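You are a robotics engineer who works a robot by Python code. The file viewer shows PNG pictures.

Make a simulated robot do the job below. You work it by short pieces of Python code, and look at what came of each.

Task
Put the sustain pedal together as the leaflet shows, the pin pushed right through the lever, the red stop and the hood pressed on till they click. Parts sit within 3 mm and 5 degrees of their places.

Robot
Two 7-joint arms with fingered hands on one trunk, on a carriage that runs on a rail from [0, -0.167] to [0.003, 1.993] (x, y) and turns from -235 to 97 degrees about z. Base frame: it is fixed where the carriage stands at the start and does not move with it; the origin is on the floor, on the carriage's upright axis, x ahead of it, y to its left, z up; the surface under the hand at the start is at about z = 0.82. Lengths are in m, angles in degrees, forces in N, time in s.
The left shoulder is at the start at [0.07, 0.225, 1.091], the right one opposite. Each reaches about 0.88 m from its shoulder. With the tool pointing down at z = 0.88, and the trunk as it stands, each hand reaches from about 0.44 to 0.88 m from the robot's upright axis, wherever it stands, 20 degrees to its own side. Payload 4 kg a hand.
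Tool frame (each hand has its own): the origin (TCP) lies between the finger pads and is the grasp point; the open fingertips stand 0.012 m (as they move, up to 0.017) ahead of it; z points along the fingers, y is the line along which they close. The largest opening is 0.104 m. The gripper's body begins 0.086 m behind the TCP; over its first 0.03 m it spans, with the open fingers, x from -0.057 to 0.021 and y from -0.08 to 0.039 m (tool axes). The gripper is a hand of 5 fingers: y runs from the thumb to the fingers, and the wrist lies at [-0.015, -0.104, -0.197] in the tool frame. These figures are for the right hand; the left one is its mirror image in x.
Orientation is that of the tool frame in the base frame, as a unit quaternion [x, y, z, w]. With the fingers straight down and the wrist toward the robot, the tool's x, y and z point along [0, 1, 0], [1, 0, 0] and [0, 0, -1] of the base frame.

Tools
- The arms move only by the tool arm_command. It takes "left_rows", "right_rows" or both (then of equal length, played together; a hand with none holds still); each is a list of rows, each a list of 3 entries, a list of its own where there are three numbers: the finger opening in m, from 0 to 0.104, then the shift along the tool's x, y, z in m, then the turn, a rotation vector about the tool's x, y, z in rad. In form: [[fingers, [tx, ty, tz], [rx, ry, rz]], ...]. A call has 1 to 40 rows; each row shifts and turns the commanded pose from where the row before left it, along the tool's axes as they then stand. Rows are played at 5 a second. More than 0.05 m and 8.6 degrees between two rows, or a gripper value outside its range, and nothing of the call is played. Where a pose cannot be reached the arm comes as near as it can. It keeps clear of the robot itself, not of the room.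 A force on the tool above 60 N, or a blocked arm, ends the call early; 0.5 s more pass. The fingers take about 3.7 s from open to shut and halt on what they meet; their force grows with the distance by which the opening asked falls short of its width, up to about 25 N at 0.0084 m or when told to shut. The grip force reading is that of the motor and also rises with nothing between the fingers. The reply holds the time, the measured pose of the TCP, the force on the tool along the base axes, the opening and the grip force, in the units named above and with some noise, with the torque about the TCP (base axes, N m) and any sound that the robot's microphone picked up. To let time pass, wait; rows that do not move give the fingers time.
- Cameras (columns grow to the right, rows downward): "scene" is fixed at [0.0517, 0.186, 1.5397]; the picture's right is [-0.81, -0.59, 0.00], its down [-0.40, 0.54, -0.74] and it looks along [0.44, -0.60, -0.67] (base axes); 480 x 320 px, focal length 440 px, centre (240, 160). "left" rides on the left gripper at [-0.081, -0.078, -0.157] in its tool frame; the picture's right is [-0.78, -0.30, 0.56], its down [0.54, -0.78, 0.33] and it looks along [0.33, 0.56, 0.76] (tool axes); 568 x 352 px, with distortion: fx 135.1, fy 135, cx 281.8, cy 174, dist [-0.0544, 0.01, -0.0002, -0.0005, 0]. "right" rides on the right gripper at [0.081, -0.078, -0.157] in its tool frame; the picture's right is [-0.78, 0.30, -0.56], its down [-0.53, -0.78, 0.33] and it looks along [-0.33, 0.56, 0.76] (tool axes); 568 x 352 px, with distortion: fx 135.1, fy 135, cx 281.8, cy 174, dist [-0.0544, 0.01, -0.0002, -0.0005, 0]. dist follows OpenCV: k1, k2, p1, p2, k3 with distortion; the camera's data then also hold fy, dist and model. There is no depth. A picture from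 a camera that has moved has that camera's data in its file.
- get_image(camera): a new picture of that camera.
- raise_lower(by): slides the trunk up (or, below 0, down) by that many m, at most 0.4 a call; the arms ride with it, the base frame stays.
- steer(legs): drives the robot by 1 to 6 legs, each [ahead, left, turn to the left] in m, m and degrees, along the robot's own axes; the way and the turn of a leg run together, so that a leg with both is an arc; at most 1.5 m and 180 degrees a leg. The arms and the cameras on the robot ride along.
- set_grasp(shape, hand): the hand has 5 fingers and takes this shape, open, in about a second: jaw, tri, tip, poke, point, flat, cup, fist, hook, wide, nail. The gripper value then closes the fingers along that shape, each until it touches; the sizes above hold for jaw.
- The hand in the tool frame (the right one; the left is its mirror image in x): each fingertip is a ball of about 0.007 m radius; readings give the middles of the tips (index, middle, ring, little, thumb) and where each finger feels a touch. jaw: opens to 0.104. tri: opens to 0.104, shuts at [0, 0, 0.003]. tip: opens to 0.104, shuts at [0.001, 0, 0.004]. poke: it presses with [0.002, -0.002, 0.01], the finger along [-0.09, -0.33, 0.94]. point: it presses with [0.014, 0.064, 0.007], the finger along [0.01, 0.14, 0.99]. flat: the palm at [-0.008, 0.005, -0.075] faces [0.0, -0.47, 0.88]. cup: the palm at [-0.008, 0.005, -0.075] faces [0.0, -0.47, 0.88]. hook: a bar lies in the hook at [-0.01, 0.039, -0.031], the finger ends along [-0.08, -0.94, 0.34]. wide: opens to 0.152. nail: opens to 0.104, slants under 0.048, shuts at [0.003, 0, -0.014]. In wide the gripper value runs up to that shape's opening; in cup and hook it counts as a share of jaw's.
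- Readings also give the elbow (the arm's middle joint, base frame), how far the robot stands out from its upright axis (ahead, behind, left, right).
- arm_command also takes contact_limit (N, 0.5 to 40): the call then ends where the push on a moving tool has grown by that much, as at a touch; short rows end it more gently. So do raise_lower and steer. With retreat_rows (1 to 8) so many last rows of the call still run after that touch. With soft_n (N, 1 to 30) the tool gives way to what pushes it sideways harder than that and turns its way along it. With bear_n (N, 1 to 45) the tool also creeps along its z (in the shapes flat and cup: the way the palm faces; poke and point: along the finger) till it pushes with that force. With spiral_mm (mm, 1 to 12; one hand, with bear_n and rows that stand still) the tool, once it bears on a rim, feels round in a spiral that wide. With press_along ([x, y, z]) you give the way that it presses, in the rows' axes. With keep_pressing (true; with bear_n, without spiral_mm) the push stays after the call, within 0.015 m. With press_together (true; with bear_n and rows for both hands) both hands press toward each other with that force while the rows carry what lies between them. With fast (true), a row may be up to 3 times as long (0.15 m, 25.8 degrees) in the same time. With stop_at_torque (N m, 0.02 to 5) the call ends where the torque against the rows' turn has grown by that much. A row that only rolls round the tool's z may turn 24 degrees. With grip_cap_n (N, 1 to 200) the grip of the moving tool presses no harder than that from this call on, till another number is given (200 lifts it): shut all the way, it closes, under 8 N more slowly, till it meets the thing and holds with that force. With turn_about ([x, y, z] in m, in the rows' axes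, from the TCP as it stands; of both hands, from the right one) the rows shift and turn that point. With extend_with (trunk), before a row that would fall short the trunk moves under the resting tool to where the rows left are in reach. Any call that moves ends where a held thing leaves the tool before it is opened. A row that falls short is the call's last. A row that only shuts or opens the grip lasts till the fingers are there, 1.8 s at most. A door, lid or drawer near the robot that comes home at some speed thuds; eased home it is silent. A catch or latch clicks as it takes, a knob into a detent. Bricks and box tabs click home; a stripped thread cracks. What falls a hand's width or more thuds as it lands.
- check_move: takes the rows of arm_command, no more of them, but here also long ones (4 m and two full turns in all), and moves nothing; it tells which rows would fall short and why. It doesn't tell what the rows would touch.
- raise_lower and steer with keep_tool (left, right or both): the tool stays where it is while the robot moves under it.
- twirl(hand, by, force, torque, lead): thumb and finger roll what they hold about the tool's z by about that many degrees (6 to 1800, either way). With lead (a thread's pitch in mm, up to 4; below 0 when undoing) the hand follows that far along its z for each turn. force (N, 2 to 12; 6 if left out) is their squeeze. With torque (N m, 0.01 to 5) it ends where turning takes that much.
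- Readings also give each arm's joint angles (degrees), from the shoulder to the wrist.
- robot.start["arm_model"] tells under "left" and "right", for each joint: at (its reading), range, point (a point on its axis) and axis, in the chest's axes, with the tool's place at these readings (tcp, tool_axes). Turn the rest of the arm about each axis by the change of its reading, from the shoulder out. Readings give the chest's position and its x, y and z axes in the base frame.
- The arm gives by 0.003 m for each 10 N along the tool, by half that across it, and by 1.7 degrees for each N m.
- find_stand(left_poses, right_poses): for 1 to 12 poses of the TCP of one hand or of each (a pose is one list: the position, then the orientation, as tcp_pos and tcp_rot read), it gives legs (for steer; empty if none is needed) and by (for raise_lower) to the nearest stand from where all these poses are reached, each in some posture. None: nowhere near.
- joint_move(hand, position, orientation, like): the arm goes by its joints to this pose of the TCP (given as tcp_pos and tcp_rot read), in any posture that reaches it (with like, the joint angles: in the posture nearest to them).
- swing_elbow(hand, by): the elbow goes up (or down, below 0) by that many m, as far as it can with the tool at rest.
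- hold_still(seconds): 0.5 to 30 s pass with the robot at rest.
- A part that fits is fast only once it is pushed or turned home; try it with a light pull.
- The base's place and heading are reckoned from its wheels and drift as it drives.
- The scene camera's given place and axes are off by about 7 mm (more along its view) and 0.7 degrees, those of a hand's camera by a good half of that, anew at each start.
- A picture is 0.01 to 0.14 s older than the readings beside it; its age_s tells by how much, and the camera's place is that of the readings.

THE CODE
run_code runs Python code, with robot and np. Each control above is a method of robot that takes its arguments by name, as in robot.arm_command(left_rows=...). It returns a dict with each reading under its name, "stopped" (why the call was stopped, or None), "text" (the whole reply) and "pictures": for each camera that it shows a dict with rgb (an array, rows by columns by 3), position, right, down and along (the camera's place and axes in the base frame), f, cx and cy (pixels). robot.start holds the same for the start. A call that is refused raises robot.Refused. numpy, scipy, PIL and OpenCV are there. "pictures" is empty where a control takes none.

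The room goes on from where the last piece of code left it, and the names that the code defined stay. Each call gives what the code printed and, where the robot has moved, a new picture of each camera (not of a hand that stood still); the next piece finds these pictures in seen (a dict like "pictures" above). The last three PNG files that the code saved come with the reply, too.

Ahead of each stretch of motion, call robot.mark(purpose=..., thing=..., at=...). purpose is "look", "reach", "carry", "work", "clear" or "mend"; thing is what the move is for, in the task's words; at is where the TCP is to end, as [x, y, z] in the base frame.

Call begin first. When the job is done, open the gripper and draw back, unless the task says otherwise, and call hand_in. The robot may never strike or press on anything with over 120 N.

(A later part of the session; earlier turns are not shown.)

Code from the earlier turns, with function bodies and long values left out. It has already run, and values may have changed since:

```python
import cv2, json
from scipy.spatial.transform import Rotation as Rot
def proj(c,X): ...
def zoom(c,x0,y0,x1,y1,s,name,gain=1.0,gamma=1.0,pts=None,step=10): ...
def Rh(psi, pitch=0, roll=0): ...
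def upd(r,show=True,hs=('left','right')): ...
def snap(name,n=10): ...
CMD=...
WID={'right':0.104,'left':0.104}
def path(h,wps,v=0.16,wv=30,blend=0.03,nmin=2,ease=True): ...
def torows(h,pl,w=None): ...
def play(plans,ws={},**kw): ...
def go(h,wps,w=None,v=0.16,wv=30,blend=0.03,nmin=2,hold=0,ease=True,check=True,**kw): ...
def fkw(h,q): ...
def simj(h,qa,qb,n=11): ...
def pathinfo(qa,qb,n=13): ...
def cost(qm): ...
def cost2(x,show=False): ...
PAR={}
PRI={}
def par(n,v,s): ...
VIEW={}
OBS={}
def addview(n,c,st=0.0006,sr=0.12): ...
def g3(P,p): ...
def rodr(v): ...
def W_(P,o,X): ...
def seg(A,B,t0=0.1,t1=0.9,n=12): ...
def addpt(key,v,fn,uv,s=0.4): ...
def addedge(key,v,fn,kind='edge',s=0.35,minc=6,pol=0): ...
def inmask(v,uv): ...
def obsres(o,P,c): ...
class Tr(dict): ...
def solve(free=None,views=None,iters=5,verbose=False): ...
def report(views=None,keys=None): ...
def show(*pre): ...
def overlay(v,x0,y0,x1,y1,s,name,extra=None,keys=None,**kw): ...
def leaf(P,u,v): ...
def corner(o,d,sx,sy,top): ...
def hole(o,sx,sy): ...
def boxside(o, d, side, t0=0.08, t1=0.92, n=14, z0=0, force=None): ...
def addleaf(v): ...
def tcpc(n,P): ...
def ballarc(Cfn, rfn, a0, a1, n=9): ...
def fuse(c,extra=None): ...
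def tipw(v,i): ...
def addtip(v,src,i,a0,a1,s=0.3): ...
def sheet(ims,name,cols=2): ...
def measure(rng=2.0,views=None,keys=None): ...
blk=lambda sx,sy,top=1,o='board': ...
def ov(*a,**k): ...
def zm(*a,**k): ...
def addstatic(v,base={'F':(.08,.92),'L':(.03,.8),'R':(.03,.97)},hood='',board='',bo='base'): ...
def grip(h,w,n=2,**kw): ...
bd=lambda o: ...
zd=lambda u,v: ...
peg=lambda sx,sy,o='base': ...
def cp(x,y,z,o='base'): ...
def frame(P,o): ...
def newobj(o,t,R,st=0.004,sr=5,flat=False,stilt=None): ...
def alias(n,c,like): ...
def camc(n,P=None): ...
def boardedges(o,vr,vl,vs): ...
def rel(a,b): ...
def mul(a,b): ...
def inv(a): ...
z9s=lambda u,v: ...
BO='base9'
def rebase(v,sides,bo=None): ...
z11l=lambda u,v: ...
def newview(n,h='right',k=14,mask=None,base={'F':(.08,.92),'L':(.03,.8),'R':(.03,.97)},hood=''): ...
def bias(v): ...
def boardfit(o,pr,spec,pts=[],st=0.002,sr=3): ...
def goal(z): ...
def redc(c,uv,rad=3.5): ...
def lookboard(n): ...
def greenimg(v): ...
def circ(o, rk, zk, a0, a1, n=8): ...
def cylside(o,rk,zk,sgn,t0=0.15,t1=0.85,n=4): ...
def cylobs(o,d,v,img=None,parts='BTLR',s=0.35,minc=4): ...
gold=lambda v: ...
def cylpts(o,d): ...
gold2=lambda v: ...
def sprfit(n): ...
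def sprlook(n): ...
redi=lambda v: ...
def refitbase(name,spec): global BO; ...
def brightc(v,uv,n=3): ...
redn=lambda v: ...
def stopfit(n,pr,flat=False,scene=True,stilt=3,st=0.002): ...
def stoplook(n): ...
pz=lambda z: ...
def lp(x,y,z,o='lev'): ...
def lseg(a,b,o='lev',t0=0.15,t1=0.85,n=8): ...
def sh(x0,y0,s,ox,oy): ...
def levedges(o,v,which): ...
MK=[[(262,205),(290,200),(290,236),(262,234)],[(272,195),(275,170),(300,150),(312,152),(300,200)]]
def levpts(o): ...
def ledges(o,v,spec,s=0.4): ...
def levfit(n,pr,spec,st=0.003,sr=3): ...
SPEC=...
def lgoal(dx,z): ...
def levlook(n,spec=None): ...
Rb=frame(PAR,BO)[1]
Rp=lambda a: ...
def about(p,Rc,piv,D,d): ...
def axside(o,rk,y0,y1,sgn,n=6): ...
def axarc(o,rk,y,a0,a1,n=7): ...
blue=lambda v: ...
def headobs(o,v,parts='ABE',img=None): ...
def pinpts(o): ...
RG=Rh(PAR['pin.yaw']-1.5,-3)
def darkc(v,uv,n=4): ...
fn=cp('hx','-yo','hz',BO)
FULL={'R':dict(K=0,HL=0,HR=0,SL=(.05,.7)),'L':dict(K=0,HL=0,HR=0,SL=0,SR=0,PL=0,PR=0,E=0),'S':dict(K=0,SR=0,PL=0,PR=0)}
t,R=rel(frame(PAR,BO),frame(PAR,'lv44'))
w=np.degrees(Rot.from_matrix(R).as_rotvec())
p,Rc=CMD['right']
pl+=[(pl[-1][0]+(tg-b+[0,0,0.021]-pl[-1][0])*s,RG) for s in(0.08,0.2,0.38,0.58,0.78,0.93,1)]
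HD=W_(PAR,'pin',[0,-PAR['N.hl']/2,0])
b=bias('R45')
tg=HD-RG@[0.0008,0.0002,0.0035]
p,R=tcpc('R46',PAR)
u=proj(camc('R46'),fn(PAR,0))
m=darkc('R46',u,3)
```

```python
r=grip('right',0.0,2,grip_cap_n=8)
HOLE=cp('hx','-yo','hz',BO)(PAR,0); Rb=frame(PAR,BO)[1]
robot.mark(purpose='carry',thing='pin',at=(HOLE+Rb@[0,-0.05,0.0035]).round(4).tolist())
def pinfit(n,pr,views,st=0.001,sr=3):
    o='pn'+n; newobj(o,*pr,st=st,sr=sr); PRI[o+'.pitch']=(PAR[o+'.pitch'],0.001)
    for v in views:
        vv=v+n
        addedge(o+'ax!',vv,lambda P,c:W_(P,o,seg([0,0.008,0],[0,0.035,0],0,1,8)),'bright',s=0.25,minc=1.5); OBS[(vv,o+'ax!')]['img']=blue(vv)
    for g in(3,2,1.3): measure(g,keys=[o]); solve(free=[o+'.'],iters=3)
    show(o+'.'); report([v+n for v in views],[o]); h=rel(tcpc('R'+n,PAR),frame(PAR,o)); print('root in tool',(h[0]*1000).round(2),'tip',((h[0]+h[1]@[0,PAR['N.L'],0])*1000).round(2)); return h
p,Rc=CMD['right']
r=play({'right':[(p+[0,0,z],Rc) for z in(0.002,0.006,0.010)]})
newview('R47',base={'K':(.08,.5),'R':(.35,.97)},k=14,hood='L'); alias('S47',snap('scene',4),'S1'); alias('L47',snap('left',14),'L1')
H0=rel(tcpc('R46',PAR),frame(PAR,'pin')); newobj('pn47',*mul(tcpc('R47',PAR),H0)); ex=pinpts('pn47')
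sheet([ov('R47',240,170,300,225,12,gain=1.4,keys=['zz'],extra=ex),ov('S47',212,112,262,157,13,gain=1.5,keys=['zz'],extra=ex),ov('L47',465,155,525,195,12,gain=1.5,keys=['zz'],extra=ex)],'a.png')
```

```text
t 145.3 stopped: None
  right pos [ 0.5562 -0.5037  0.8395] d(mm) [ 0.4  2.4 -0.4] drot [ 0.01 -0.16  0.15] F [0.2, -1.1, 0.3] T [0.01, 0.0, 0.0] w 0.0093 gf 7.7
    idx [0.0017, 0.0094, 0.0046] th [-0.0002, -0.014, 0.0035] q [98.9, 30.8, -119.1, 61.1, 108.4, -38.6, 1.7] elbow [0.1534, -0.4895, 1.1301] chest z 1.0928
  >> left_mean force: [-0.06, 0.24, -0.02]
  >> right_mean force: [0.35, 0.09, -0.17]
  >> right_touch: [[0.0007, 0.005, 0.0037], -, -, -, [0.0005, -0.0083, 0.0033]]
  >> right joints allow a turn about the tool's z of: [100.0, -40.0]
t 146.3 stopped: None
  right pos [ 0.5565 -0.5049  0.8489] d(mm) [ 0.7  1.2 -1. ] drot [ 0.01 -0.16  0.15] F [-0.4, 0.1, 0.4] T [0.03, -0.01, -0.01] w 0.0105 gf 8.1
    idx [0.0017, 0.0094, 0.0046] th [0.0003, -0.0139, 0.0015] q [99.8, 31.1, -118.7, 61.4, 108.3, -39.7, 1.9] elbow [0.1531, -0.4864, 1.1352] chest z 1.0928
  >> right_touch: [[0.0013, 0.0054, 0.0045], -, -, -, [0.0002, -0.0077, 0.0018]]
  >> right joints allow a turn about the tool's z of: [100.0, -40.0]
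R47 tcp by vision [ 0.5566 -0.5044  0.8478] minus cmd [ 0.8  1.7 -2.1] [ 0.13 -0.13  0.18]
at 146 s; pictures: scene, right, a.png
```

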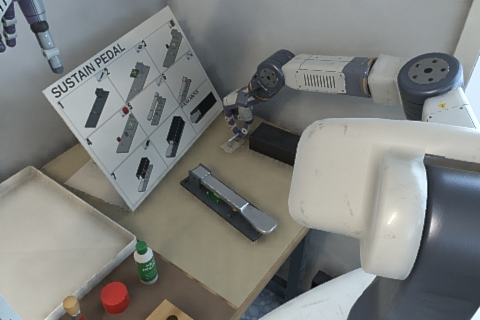

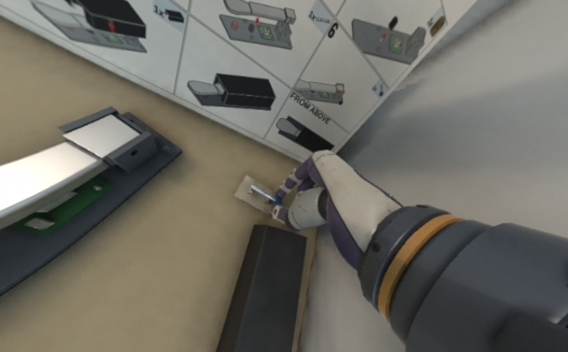

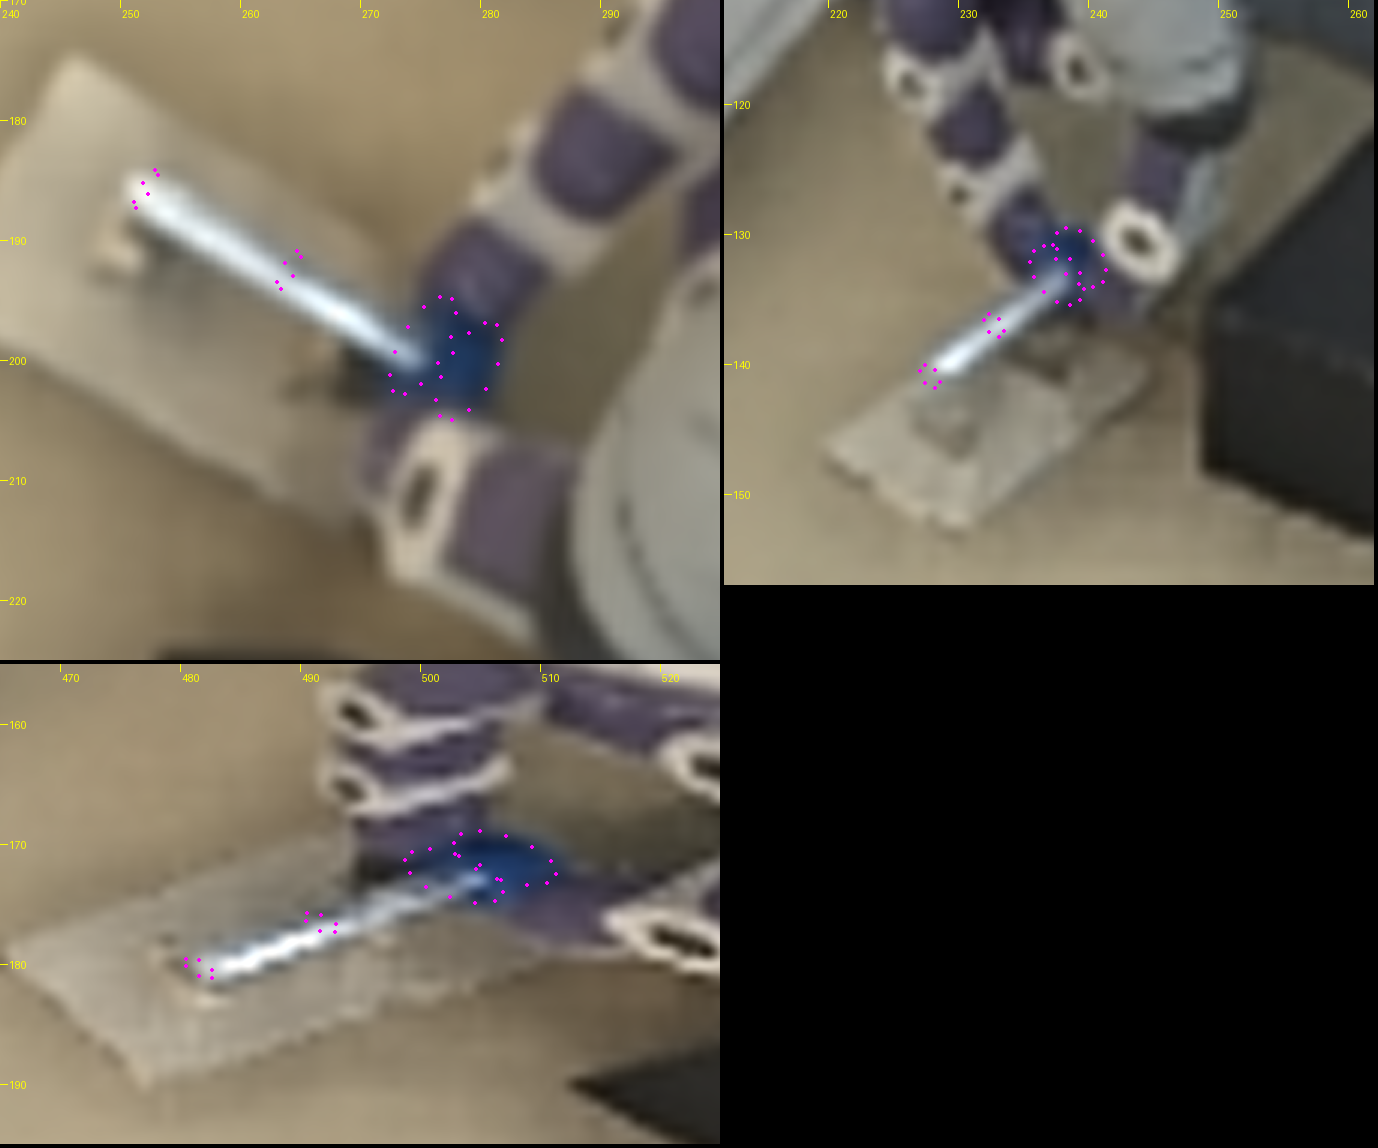

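```python
addedge('pinax!','R46',lambda P,c:W_(P,'pin',seg([0,0.008,0],[0,0.035,0],0,1,8)),'bright',s=0.35,minc=2); OBS[('R46','pinax!')]['img']=blue('R46'); measure(1.5,views=['R46'],keys=['pinax']); report(['R46'],['pinax'])
HELD=pinfit('47',mul(tcpc('R47',PAR),H0),'RLS')
def pgoal(gap,dx=0,dz=0,tcpR=None):
    """TCP pose with the pin's axis along the base's +y and its tip gap short of the cheek"""
    Rb=frame(PAR,BO)[1]; R0=CMD['right'][1] if tcpR is None else tcpR
    D=Rot.align_vectors([Rb[:,1]],[R0@HELD[1][:,1]])[0].as_matrix(); R=D@R0
    tip=cp('hx','-yo','hz',BO)(PAR,0)+Rb@[dx,-gap,dz]
    return tip-R@(HELD[0]+HELD[1]@[0,PAR['N.L'],0]),R
pg,Rg=pgoal(0.012); b=bias('R47'); p,Rc=CMD['right']; print(pg,b)
r=go('right',[(p+[0,0.012,0.012],Rc),(pg-b+Rb@[0,-0.03,0],Rg),(pg-b,Rg)],v=0.05,blend=0.008)
def pinlook(n,views='RLS',t1=0.035):
    newview('R'+n,base={'K':(.08,.92),'L':(.3,.97),'R':(.15,.72)},k=14); alias('S'+n,snap('scene',4),'S1'); alias('L'+n,snap('left',16),'L1')
    pr=mul(tcpc('R'+n,PAR),HELD); h=pinfit(n,pr,views,st=0.0007,sr=1.5); o='pn'+n
    hl=np.array([PAR['C.hx'],-PAR['C.yo'],PAR['C.hz']])
    for nm,fr in(('seen',frame(PAR,o)),('by grasp',pr)):
        t,R=rel(frame(PAR,BO),fr); print(nm,'tip - hole',((t+R@[0,PAR['N.L'],0]-hl)*1000).round(2),'root',((t-hl)*1000).round(2))
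    ex=np.vstack([pinpts(o),[cp(x,y,'h',BO)(PAR,0) for x in('x0','x1') for y in('yo','-yo')],W_(PAR,BO,hl)])
    sheet([ov('R'+n,215,152,290,212,10,gain=1.6,keys=['zz'],extra=ex),ov('S'+n,183,135,233,190,11,gain=1.7,keys=['zz'],extra=ex),ov('L'+n,415,190,490,230,12,gain=1.6,keys=['zz'],extra=ex)],'a.png'); return h
h48=pinlook('48')
```

```text
R46  pinax![8:-0.16]
pn47.x=554.46±0.36  pn47.y=-499.78±1.00  pn47.yaw=-2.02±0.91  pn47.z=23.71±0.67  pn47.roll=3.18±1.73  pn47.pitch=0.02±0.00
R47  pn47ax![8:0.09]
L47  pn47ax![8:-0.04]
S47  pn47ax![8:-0.14]
root in tool [ 4.5  -2.21  3.23] tip [43.18 -2.73  1.19]
[ 0.52257145 -0.400073    0.85693245] [ 0.00077011  0.00167805 -0.00213983]
t 149.5 stopped: None
  right pos [ 0.5218 -0.4005  0.8599] d(mm) [-0.   1.3  0.8] drot [0.04 0.04 0.13] F [0.2, 0.0, -0.6] T [0.0, -0.02, 0.02] w 0.0105 gf 7.8
    idx [0.0017, 0.0094, 0.0046] th [0.0003, -0.0139, 0.0015] q [108.7, 30.6, -124.0, 87.8, 79.9, -42.3, 46.8] elbow [0.1462, -0.4822, 1.1787] chest z 1.093
  >> right_touch: [[0.0005, 0.0055, 0.004], -, -, -, [-0.0002, -0.0076, 0.0016]]
  >> right joints allow a turn about the tool's z of: [130.0, -100.0]
R48 tcp by vision [ 0.5222 -0.4012  0.8594] minus cmd [0.4 0.6 0.3] [0.08 0.19 0.24]
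pn48.x=520.77±0.31  pn48.y=-396.57±0.69  pn48.yaw=-7.73±0.74  pn48.z=35.11±0.48  pn48.roll=-0.71±1.13  pn48.pitch=0.51±0.00
R48  pn48ax![8:0.04]
L48  pn48ax![8:-0.11]
S48  pn48ax![8:-0.10]
root in tool [ 4.51 -1.89  3.25] tip [43.21 -2.7   1.75]
seen tip - hole [ -0.45 -13.16   1.97] root [ 4.000e-02 -5.189e+01  2.450e+00]
by grasp tip - hole [ -0.44 -13.16   2.52] root [ -0.28 -51.89   2.49]
at 150 s; pictures: scene, right, a.png
```

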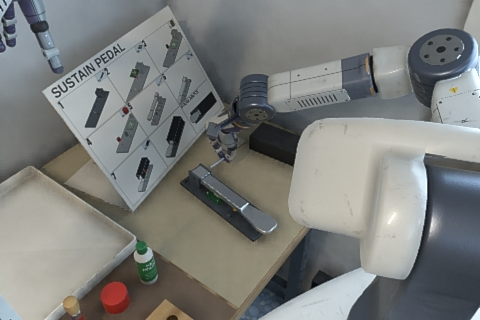

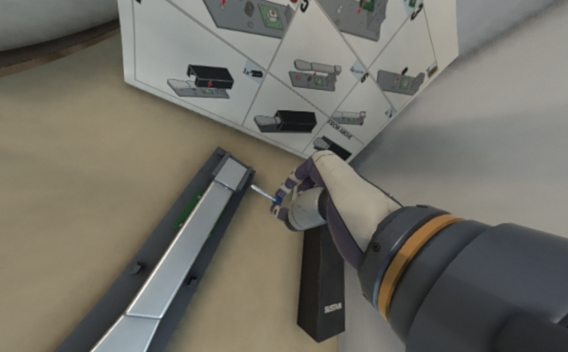

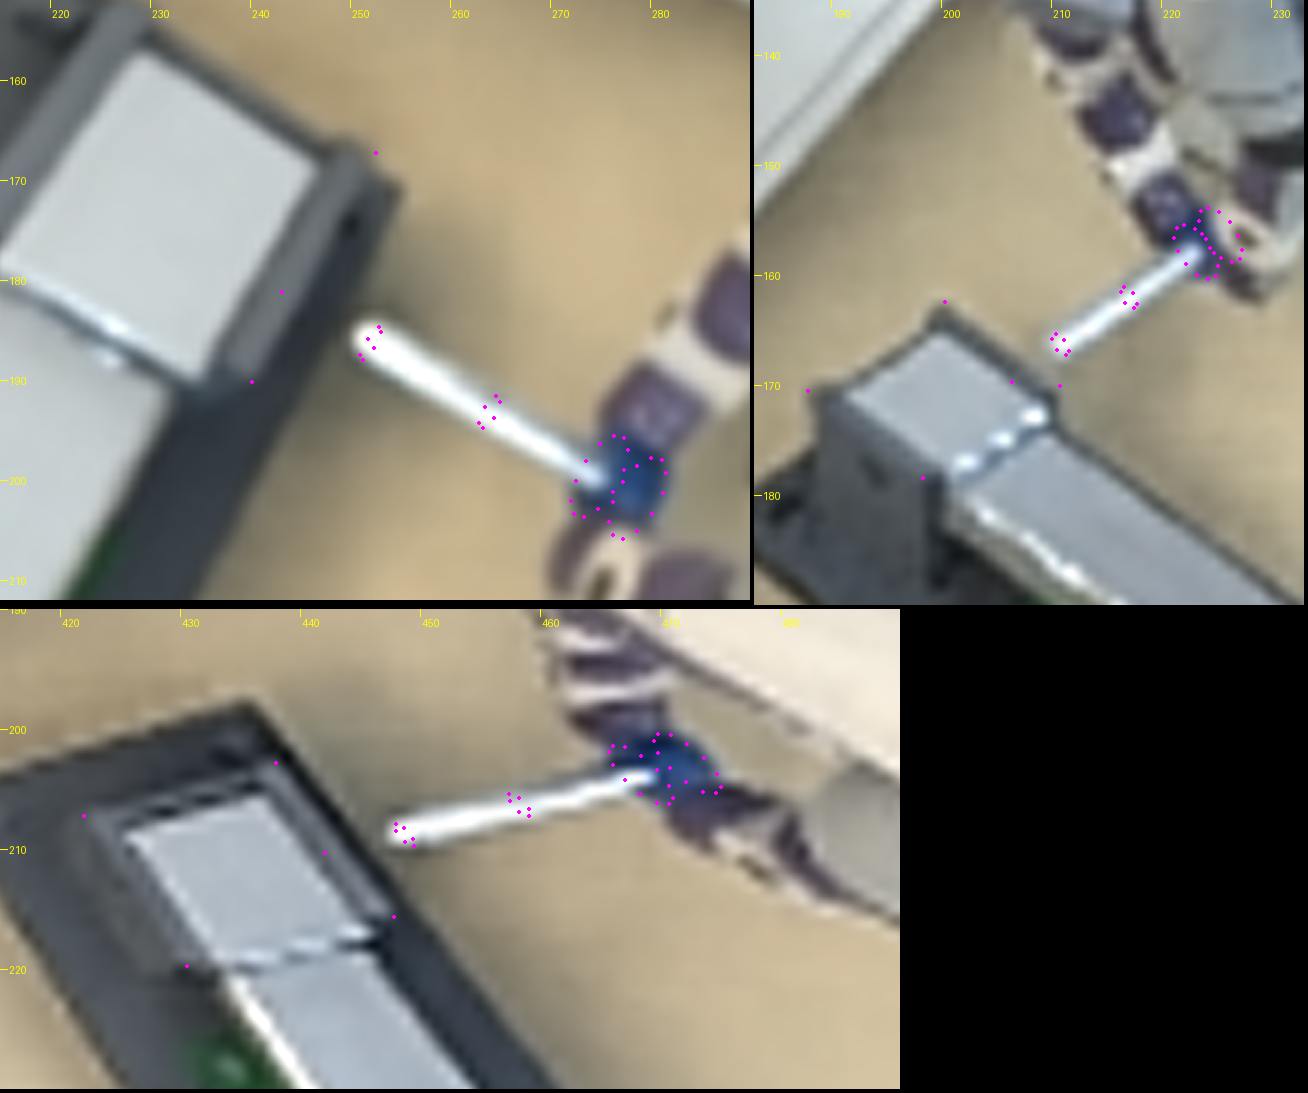

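```python
HELD=((HELD[0]+h48[0])/2,Rot.from_matrix([HELD[1],h48[1]]).mean().as_matrix())
p,Rc=CMD['right']
r=play({'right':[(p+Rb@d,Rc) for d in([0,0.002,-0.001],[0.0001,0.0055,-0.002],[0.0001,0.0078,-0.0022])]})
h49=pinlook('49','RL')
def tipcheck(n):
    o='pn'+n
    for v in 'RL':
        c=camc(v+n); out=[]
        for y in(0.036,0.033,0.030):
            X=W_(PAR,o,[0,y,0]); ss=np.arange(-0.0045,0.00451,0.0001); uv=proj(c,X+ss[:,None]*frame(PAR,BO)[1][:,0]).astype(np.float32)
            pr=cv2.remap(VIEW[v+n]['Y'].astype(np.float32),uv[:,0][None],uv[:,1][None],cv2.INTER_CUBIC)[0]; j=pr.argmax()
            lo=(pr[:j+1].min()+pr[j])/2; hi=(pr[j:].min()+pr[j])/2; a=ss[:j+1][pr[:j+1]>lo][0]; b=ss[j:][pr[j:]>hi][-1]; out.append((round((a+b)*500,2),round((b-a)*1000,1)))
        print(v,'offset along base x, width',out)
tipcheck('49')
```

```text
t 150.5 stopped: None
  right pos [ 0.5247 -0.3922  0.8551] d(mm) [ 1.7  1.9 -1.8] drot [0.05 0.04 0.29] F [-0.1, -0.4, -0.8] T [-0.03, -0.03, -0.02] w 0.0105 gf 7.8
    idx [0.0017, 0.0094, 0.0046] th [0.0003, -0.0139, 0.0015] q [108.4, 29.8, -123.9, 88.2, 78.8, -42.5, 48.4] elbow [0.1483, -0.4818, 1.1769] chest z 1.093
  >> right_touch: [[0.0012, 0.0053, 0.0034], -, -, -, [-0.0004, -0.0079, 0.0015]]
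  >> right joints allow a turn about the tool's z of: [130.0, -100.0]
R49 tcp by vision [ 0.5237 -0.3927  0.8551] minus cmd [ 0.6  1.3 -1.8] [0.12 0.1  0.33]
pn49.x=522.38±0.31  pn49.y=-388.11±0.70  pn49.yaw=-7.04±0.73  pn49.z=30.54±0.55  pn49.roll=-1.47±1.25  pn49.pitch=0.42±0.00
R49  pn49ax![8:-0.02]
L49  pn49ax![8:-0.07]
root in tool [ 4.52 -1.78  3.46] tip [43.23 -2.98  2.53]
seen tip - hole [-0.58 -4.58 -3.11] root [  0.38 -43.29  -2.12]
by grasp tip - hole [-0.25 -4.56 -2.06] root [  0.13 -43.29  -1.87]
R offset along base x, width [(np.float64(0.4), np.float64(4.0)), (np.float64(0.55), np.float64(4.1)), (np.float64(0.45), np.float64(4.1))]
L offset along base x, width [(np.float64(0.35), np.float64(4.3)), (np.float64(0.55), np.float64(3.7)), (np.float64(0.3), np.float64(3.8))]
at 150 s; pictures: scene, right, a.png
```

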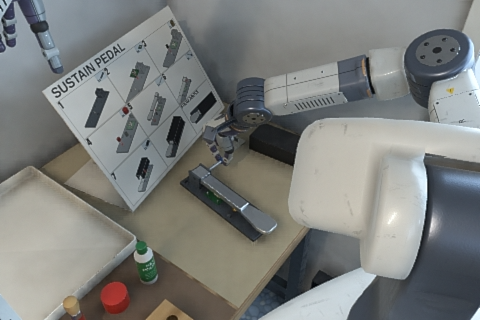

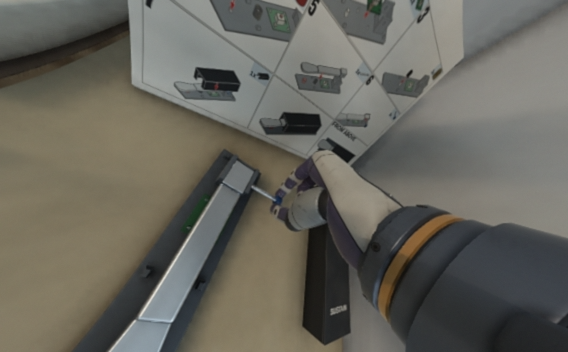

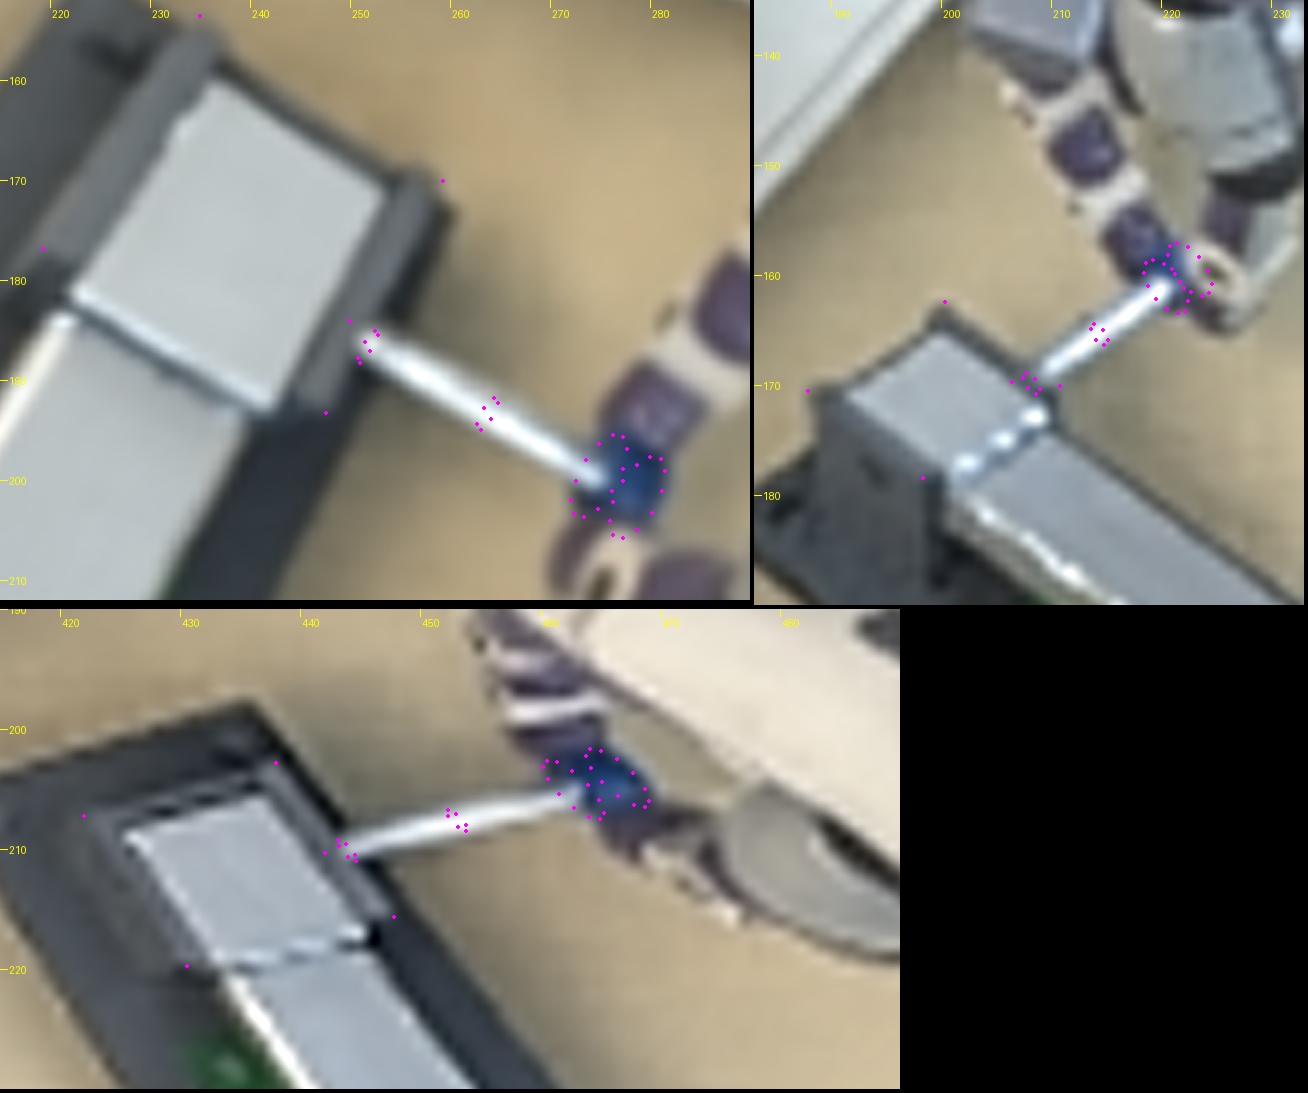

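```python
p,Rc=CMD['right']
r=play({'right':[(p+Rb@d,Rc) for d in([0,0.0001,0.0014],[0,0.0003,0.0028])]})
def pinfit(n,pr,views,st=0.001,sr=3):
    o='pn'+n; newobj(o,*pr,st=st,sr=sr); PRI[o+'.pitch']=(PAR[o+'.pitch'],0.001)
    t,R=rel(frame(PAR,BO),pr); free=-PAR['C.yo']-t[1]
    for v in views:
        vv=v+n; y1=min(0.036,free-dict(R=0.006,L=0.008,S=0.014)[v])
        if y1<0.011: continue
        addedge(o+'ax!',vv,lambda P,c,y1=y1:W_(P,o,seg([0,0.008,0],[0,y1,0],0,1,8)),'bright',s=0.25,minc=1.5); OBS[(vv,o+'ax!')]['img']=VIEW[vv]['rgb'][...,2]
    for g in(3,2,1.3): measure(g,keys=[o]); solve(free=[o+'.'],iters=3)
    report([v+n for v in views],[o,'base']); h=rel(tcpc('R'+n,PAR),frame(PAR,o)); print('root in tool',(h[0]*1000).round(2),'tip',((h[0]+h[1]@[0,PAR['N.L'],0])*1000).round(2)); return h
for n in('48','49'): pinfit(n,mul(tcpc('R'+n,PAR),HELD),'RLS',st=0.0007,sr=1.5)
h50=pinlook('50'); tipcheck('50')
```

```text
t 151.3 stopped: None
  right pos [ 0.5231 -0.3926  0.8583] d(mm) [ 0.   1.2 -1.4] drot [0.05 0.04 0.29] F [-0.2, 0.4, 0.2] T [-0.02, 0.02, 0.02] w 0.0105 gf 8.3
    idx [0.0017, 0.0094, 0.0046] th [0.0003, -0.0139, 0.0015] q [108.6, 29.9, -123.6, 88.2, 79.2, -42.8, 48.1] elbow [0.1512, -0.4831, 1.1798] chest z 1.093
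  >> right_touch: [[0.0011, 0.0053, 0.004], -, -, -, [0.0004, -0.0073, 0.0019]]
  >> right joints allow a turn about the tool's z of: [130.0, -100.0]
R48  baseK[10:0.23] baseL[24:0.03] baseR[21:0.08] pn48ax![8:0.03]
L48  pn48ax![8:0.02]
S48  pn48ax![8:-0.02]
root in tool [ 4.5  -2.47  3.21] tip [43.21 -2.91  1.79]
R49  baseK[10:0.06] baseL[24:0.01] baseR[24:0.13] pn49ax![8:0.07]
L49  pn49ax![8:-0.07]
S49  pn49ax![8:-0.07]
root in tool [ 4.5  -2.41  3.16] tip [43.2  -3.02  1.69]
R50 tcp by vision [ 0.5235 -0.3923  0.8582] minus cmd [ 0.4  1.5 -1.5] [0.1  0.12 0.31]
R50  baseK[10:0.09] baseL[24:0.00] baseR[24:0.06] pn50ax![8:0.09]
L50  pn50ax![8:-0.08]
S50  pn50ax![8:-0.10]
root in tool [ 4.5  -2.41  3.14] tip [43.2  -2.97  1.62]
seen tip - hole [-0.77 -4.19  0.94] root [ -0.5  -42.92   1.39]
by grasp tip - hole [-0.51 -4.19  1.07] root [ -0.14 -42.92   1.28]
R offset along base x, width [(np.float64(0.2), np.float64(4.2)), (np.float64(0.35), np.float64(4.3)), (np.float64(0.3), np.float64(4.2))]
L offset along base x, width [(np.float64(0.7), np.float64(4.2)), (np.float64(0.9), np.float64(3.8)), (np.float64(0.4), np.float64(3.8))]
at 151 s; pictures: scene, right, a.png
```

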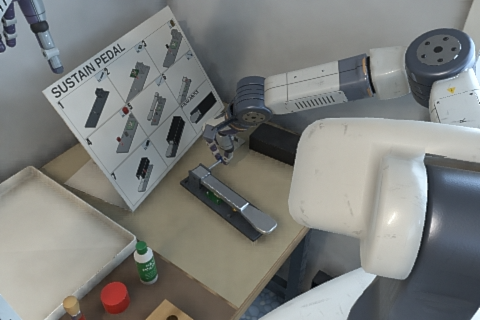

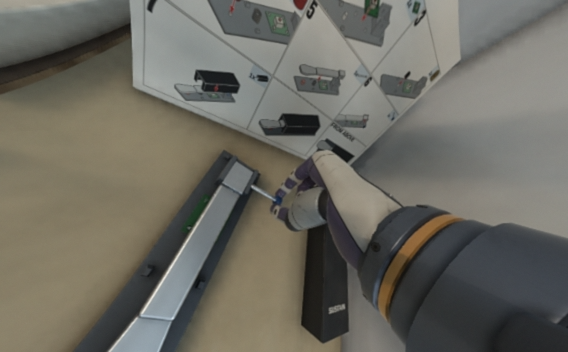

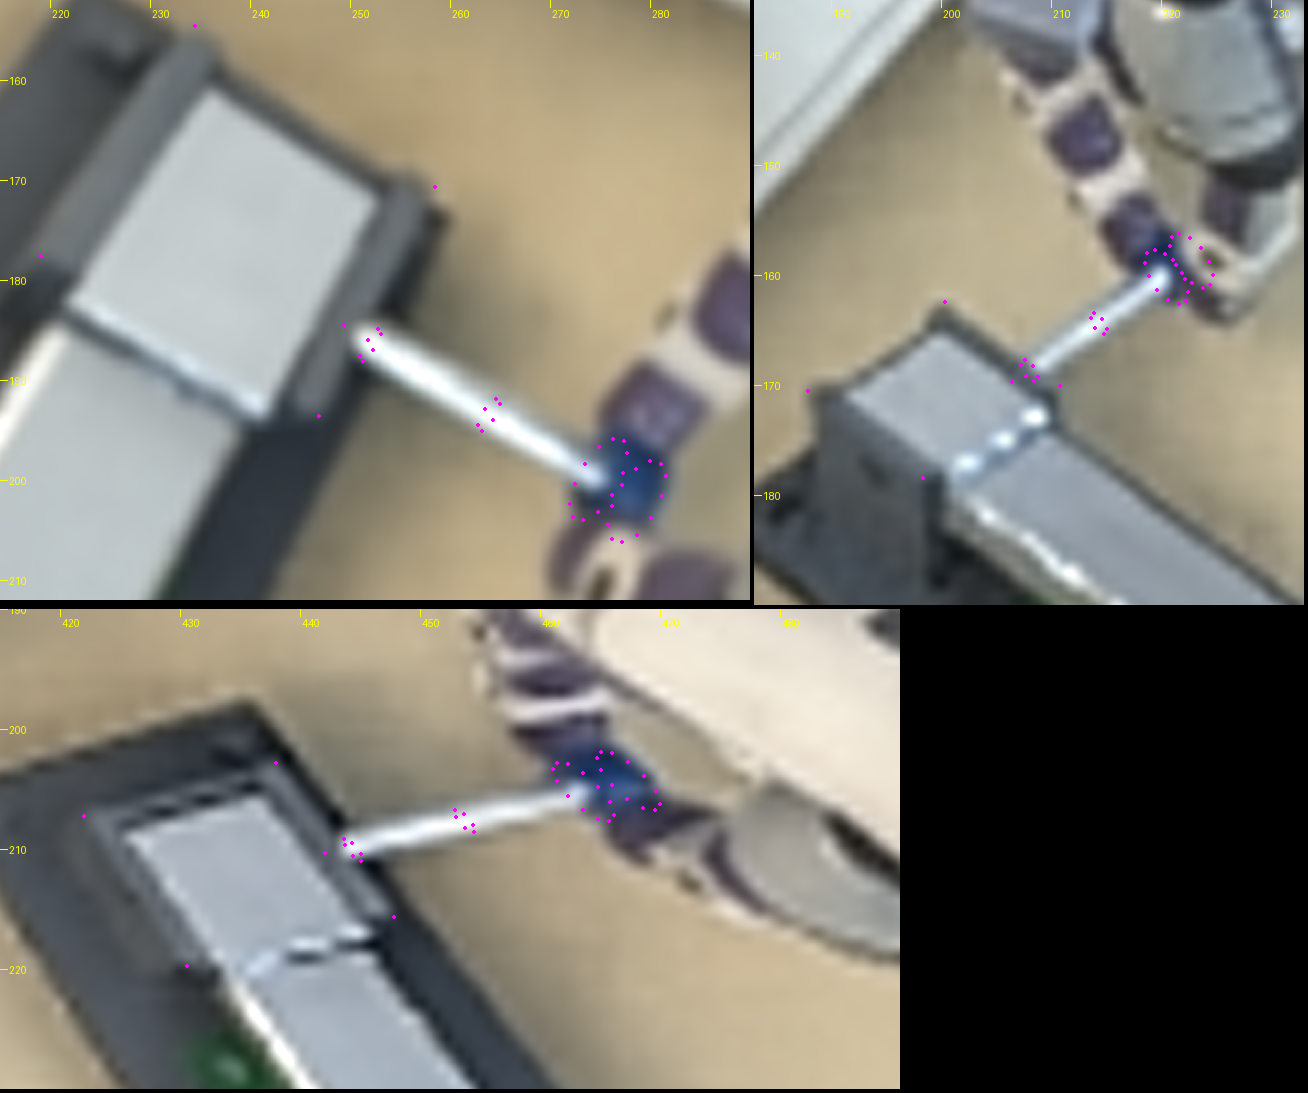

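```python
import inspect
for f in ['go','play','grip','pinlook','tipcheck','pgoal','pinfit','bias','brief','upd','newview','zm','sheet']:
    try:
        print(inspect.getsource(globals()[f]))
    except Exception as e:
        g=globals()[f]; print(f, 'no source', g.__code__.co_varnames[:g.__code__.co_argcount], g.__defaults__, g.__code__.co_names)
print(CMD['right'], WID, HELD)
```

```text
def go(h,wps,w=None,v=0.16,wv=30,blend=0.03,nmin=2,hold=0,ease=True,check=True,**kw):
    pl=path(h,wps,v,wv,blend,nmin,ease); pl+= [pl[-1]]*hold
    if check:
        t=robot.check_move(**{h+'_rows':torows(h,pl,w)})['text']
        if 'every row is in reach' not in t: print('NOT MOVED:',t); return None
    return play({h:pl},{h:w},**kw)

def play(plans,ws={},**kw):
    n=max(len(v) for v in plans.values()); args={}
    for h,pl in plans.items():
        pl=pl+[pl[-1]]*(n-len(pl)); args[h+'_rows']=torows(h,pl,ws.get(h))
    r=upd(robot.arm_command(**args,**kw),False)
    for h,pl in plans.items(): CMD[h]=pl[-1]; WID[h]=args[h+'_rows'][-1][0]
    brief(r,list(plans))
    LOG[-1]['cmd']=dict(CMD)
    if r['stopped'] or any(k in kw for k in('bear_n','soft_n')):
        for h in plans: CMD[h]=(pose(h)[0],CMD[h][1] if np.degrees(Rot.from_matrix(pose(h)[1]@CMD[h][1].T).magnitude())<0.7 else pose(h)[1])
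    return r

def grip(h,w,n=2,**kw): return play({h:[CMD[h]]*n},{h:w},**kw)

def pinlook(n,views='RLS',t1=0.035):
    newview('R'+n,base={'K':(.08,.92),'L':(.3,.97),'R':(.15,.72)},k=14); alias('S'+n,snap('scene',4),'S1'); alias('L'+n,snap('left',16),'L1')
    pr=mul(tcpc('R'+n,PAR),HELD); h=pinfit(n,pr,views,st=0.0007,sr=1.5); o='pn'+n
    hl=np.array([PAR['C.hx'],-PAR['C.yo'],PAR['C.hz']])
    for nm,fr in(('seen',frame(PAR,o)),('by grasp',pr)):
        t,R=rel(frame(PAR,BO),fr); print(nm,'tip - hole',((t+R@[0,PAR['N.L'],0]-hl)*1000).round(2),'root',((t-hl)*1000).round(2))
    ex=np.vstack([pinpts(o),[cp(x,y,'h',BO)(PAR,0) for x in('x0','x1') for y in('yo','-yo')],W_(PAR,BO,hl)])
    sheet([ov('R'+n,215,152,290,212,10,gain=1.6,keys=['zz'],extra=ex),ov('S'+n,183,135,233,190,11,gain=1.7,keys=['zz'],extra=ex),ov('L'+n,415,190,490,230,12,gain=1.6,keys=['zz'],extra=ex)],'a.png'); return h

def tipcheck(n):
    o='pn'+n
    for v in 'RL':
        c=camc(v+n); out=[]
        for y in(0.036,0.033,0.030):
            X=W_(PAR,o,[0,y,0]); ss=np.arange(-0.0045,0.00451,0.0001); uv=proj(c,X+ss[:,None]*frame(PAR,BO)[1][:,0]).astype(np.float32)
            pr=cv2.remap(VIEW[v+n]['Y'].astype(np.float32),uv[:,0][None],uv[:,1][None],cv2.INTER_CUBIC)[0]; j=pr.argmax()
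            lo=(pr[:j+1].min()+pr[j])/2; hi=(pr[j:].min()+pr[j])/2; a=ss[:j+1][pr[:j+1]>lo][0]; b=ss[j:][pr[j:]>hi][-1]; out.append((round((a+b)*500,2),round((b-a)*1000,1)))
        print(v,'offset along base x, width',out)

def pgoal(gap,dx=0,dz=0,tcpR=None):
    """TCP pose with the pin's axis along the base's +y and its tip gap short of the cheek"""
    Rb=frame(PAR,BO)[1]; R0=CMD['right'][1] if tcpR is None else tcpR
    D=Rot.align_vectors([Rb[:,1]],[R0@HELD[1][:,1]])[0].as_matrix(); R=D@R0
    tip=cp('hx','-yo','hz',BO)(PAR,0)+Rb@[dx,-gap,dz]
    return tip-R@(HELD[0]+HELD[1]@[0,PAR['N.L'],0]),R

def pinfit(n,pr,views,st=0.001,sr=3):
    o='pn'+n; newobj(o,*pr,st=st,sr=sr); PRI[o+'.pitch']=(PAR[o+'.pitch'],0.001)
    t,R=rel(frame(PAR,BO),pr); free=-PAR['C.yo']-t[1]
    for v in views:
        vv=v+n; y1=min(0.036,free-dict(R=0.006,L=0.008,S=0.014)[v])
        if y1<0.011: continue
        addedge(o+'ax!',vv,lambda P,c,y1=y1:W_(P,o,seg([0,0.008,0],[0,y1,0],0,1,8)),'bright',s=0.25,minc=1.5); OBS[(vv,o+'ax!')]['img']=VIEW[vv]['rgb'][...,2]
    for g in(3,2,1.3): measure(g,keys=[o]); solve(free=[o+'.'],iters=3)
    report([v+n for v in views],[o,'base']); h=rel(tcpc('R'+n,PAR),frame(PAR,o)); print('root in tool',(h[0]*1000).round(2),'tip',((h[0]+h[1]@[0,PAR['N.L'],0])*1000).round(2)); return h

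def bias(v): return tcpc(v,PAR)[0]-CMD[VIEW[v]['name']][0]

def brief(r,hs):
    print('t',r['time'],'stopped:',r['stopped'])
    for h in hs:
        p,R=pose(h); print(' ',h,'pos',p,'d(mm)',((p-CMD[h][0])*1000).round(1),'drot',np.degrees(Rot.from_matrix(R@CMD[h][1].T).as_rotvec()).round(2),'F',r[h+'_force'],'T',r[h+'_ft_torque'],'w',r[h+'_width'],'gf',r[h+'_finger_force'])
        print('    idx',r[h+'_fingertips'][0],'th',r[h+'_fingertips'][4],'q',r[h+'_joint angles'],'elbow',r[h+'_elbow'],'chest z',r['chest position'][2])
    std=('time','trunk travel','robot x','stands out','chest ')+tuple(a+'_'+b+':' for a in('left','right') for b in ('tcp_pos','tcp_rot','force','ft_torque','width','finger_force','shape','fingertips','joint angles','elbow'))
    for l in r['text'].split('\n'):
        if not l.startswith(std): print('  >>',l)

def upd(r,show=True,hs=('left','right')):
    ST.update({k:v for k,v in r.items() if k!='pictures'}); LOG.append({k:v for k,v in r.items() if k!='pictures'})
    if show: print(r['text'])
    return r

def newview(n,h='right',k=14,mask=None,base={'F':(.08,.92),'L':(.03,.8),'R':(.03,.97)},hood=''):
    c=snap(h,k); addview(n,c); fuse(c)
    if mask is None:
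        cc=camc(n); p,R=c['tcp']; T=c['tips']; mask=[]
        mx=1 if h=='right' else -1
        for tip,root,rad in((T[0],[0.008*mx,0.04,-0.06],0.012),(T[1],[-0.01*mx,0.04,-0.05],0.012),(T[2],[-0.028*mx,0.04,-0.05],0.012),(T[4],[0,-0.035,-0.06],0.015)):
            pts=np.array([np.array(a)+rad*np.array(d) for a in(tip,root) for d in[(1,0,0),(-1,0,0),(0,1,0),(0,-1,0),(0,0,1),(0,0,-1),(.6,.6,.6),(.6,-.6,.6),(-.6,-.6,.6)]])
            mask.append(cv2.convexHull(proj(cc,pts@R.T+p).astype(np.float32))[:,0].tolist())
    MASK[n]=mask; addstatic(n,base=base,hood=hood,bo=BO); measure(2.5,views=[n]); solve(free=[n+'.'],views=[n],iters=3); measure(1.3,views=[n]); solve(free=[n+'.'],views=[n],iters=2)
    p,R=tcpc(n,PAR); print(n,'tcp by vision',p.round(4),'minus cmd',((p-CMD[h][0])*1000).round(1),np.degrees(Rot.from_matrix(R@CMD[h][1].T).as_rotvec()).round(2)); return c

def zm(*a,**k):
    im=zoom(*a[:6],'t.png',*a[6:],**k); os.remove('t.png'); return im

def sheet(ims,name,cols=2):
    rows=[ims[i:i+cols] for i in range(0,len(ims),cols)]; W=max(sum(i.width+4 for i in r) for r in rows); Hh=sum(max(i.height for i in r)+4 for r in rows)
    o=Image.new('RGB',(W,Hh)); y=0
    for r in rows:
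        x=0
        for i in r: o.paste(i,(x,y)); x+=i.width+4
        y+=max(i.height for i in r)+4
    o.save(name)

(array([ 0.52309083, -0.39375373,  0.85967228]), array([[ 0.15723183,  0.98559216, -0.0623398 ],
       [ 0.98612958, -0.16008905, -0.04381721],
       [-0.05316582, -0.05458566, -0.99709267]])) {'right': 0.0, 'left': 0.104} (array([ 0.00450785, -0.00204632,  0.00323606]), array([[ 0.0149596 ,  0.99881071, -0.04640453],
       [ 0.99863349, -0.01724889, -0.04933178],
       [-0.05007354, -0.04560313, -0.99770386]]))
at 151 s; pictures: none, as the robot has not moved
```

```python
h=pinlook('51'); tipcheck('51')
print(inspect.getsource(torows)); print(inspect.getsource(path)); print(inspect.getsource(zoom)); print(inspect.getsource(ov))
sheet([zm('S51',0,0,480,320,2),zm('R51',0,0,568,352,2),zm('L51',284,100,568,300,3)],'b.png')
```

```text
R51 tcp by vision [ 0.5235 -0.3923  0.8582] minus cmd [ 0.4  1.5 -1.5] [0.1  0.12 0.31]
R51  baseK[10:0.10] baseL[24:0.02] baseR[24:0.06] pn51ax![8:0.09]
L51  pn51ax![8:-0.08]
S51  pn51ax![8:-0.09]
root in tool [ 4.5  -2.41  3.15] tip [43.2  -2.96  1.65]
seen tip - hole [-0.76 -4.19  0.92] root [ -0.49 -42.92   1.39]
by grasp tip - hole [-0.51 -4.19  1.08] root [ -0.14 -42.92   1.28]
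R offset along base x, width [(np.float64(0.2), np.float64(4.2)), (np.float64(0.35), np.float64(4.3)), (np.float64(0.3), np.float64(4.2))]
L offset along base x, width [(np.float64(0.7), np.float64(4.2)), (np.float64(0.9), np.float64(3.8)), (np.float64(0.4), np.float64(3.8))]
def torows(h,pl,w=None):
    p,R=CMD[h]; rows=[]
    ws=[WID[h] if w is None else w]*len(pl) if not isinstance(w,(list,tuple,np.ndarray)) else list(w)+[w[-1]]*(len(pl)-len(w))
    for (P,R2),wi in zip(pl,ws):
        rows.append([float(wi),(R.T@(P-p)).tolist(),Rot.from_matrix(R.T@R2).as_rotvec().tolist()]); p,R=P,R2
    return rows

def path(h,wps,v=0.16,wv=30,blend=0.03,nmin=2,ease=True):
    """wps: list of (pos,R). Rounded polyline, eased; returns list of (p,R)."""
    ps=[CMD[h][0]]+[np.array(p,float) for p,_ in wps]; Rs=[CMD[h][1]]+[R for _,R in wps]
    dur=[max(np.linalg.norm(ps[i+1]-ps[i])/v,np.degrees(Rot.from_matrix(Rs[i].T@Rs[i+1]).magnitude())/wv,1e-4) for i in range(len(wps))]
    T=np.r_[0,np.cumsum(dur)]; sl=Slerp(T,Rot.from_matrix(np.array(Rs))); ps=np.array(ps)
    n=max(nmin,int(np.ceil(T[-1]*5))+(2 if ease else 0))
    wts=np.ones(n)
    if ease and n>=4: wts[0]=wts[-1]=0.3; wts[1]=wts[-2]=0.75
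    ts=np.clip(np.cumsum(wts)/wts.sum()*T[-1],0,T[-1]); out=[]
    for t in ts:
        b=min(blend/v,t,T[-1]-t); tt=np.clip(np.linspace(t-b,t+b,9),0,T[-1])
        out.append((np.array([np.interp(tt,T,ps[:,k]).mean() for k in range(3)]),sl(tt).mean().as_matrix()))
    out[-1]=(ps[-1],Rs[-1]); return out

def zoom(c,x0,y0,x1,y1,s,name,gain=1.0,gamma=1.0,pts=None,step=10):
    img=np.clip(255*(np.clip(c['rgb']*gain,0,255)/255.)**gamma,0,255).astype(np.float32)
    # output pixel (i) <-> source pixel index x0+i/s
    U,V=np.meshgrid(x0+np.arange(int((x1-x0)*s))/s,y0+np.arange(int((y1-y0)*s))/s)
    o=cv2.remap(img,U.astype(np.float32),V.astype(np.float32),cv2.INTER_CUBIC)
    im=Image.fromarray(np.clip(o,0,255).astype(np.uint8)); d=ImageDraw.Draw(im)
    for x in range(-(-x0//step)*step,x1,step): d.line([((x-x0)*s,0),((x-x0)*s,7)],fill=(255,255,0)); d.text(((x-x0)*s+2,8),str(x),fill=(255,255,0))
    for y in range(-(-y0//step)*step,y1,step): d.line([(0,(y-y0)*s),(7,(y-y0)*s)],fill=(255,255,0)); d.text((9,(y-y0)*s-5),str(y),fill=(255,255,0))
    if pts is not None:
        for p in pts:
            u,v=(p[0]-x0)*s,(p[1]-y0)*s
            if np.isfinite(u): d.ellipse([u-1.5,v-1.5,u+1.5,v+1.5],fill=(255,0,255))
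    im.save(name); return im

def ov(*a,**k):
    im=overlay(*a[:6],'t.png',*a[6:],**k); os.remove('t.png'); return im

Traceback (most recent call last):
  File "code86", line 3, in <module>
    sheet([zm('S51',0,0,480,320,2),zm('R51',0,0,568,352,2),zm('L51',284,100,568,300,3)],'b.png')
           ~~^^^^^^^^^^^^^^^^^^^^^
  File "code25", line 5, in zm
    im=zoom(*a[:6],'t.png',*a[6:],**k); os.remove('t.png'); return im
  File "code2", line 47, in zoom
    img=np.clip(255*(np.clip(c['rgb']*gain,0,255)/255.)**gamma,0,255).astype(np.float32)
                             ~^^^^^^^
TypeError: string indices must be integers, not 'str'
at 151 s; pictures: a.png
```

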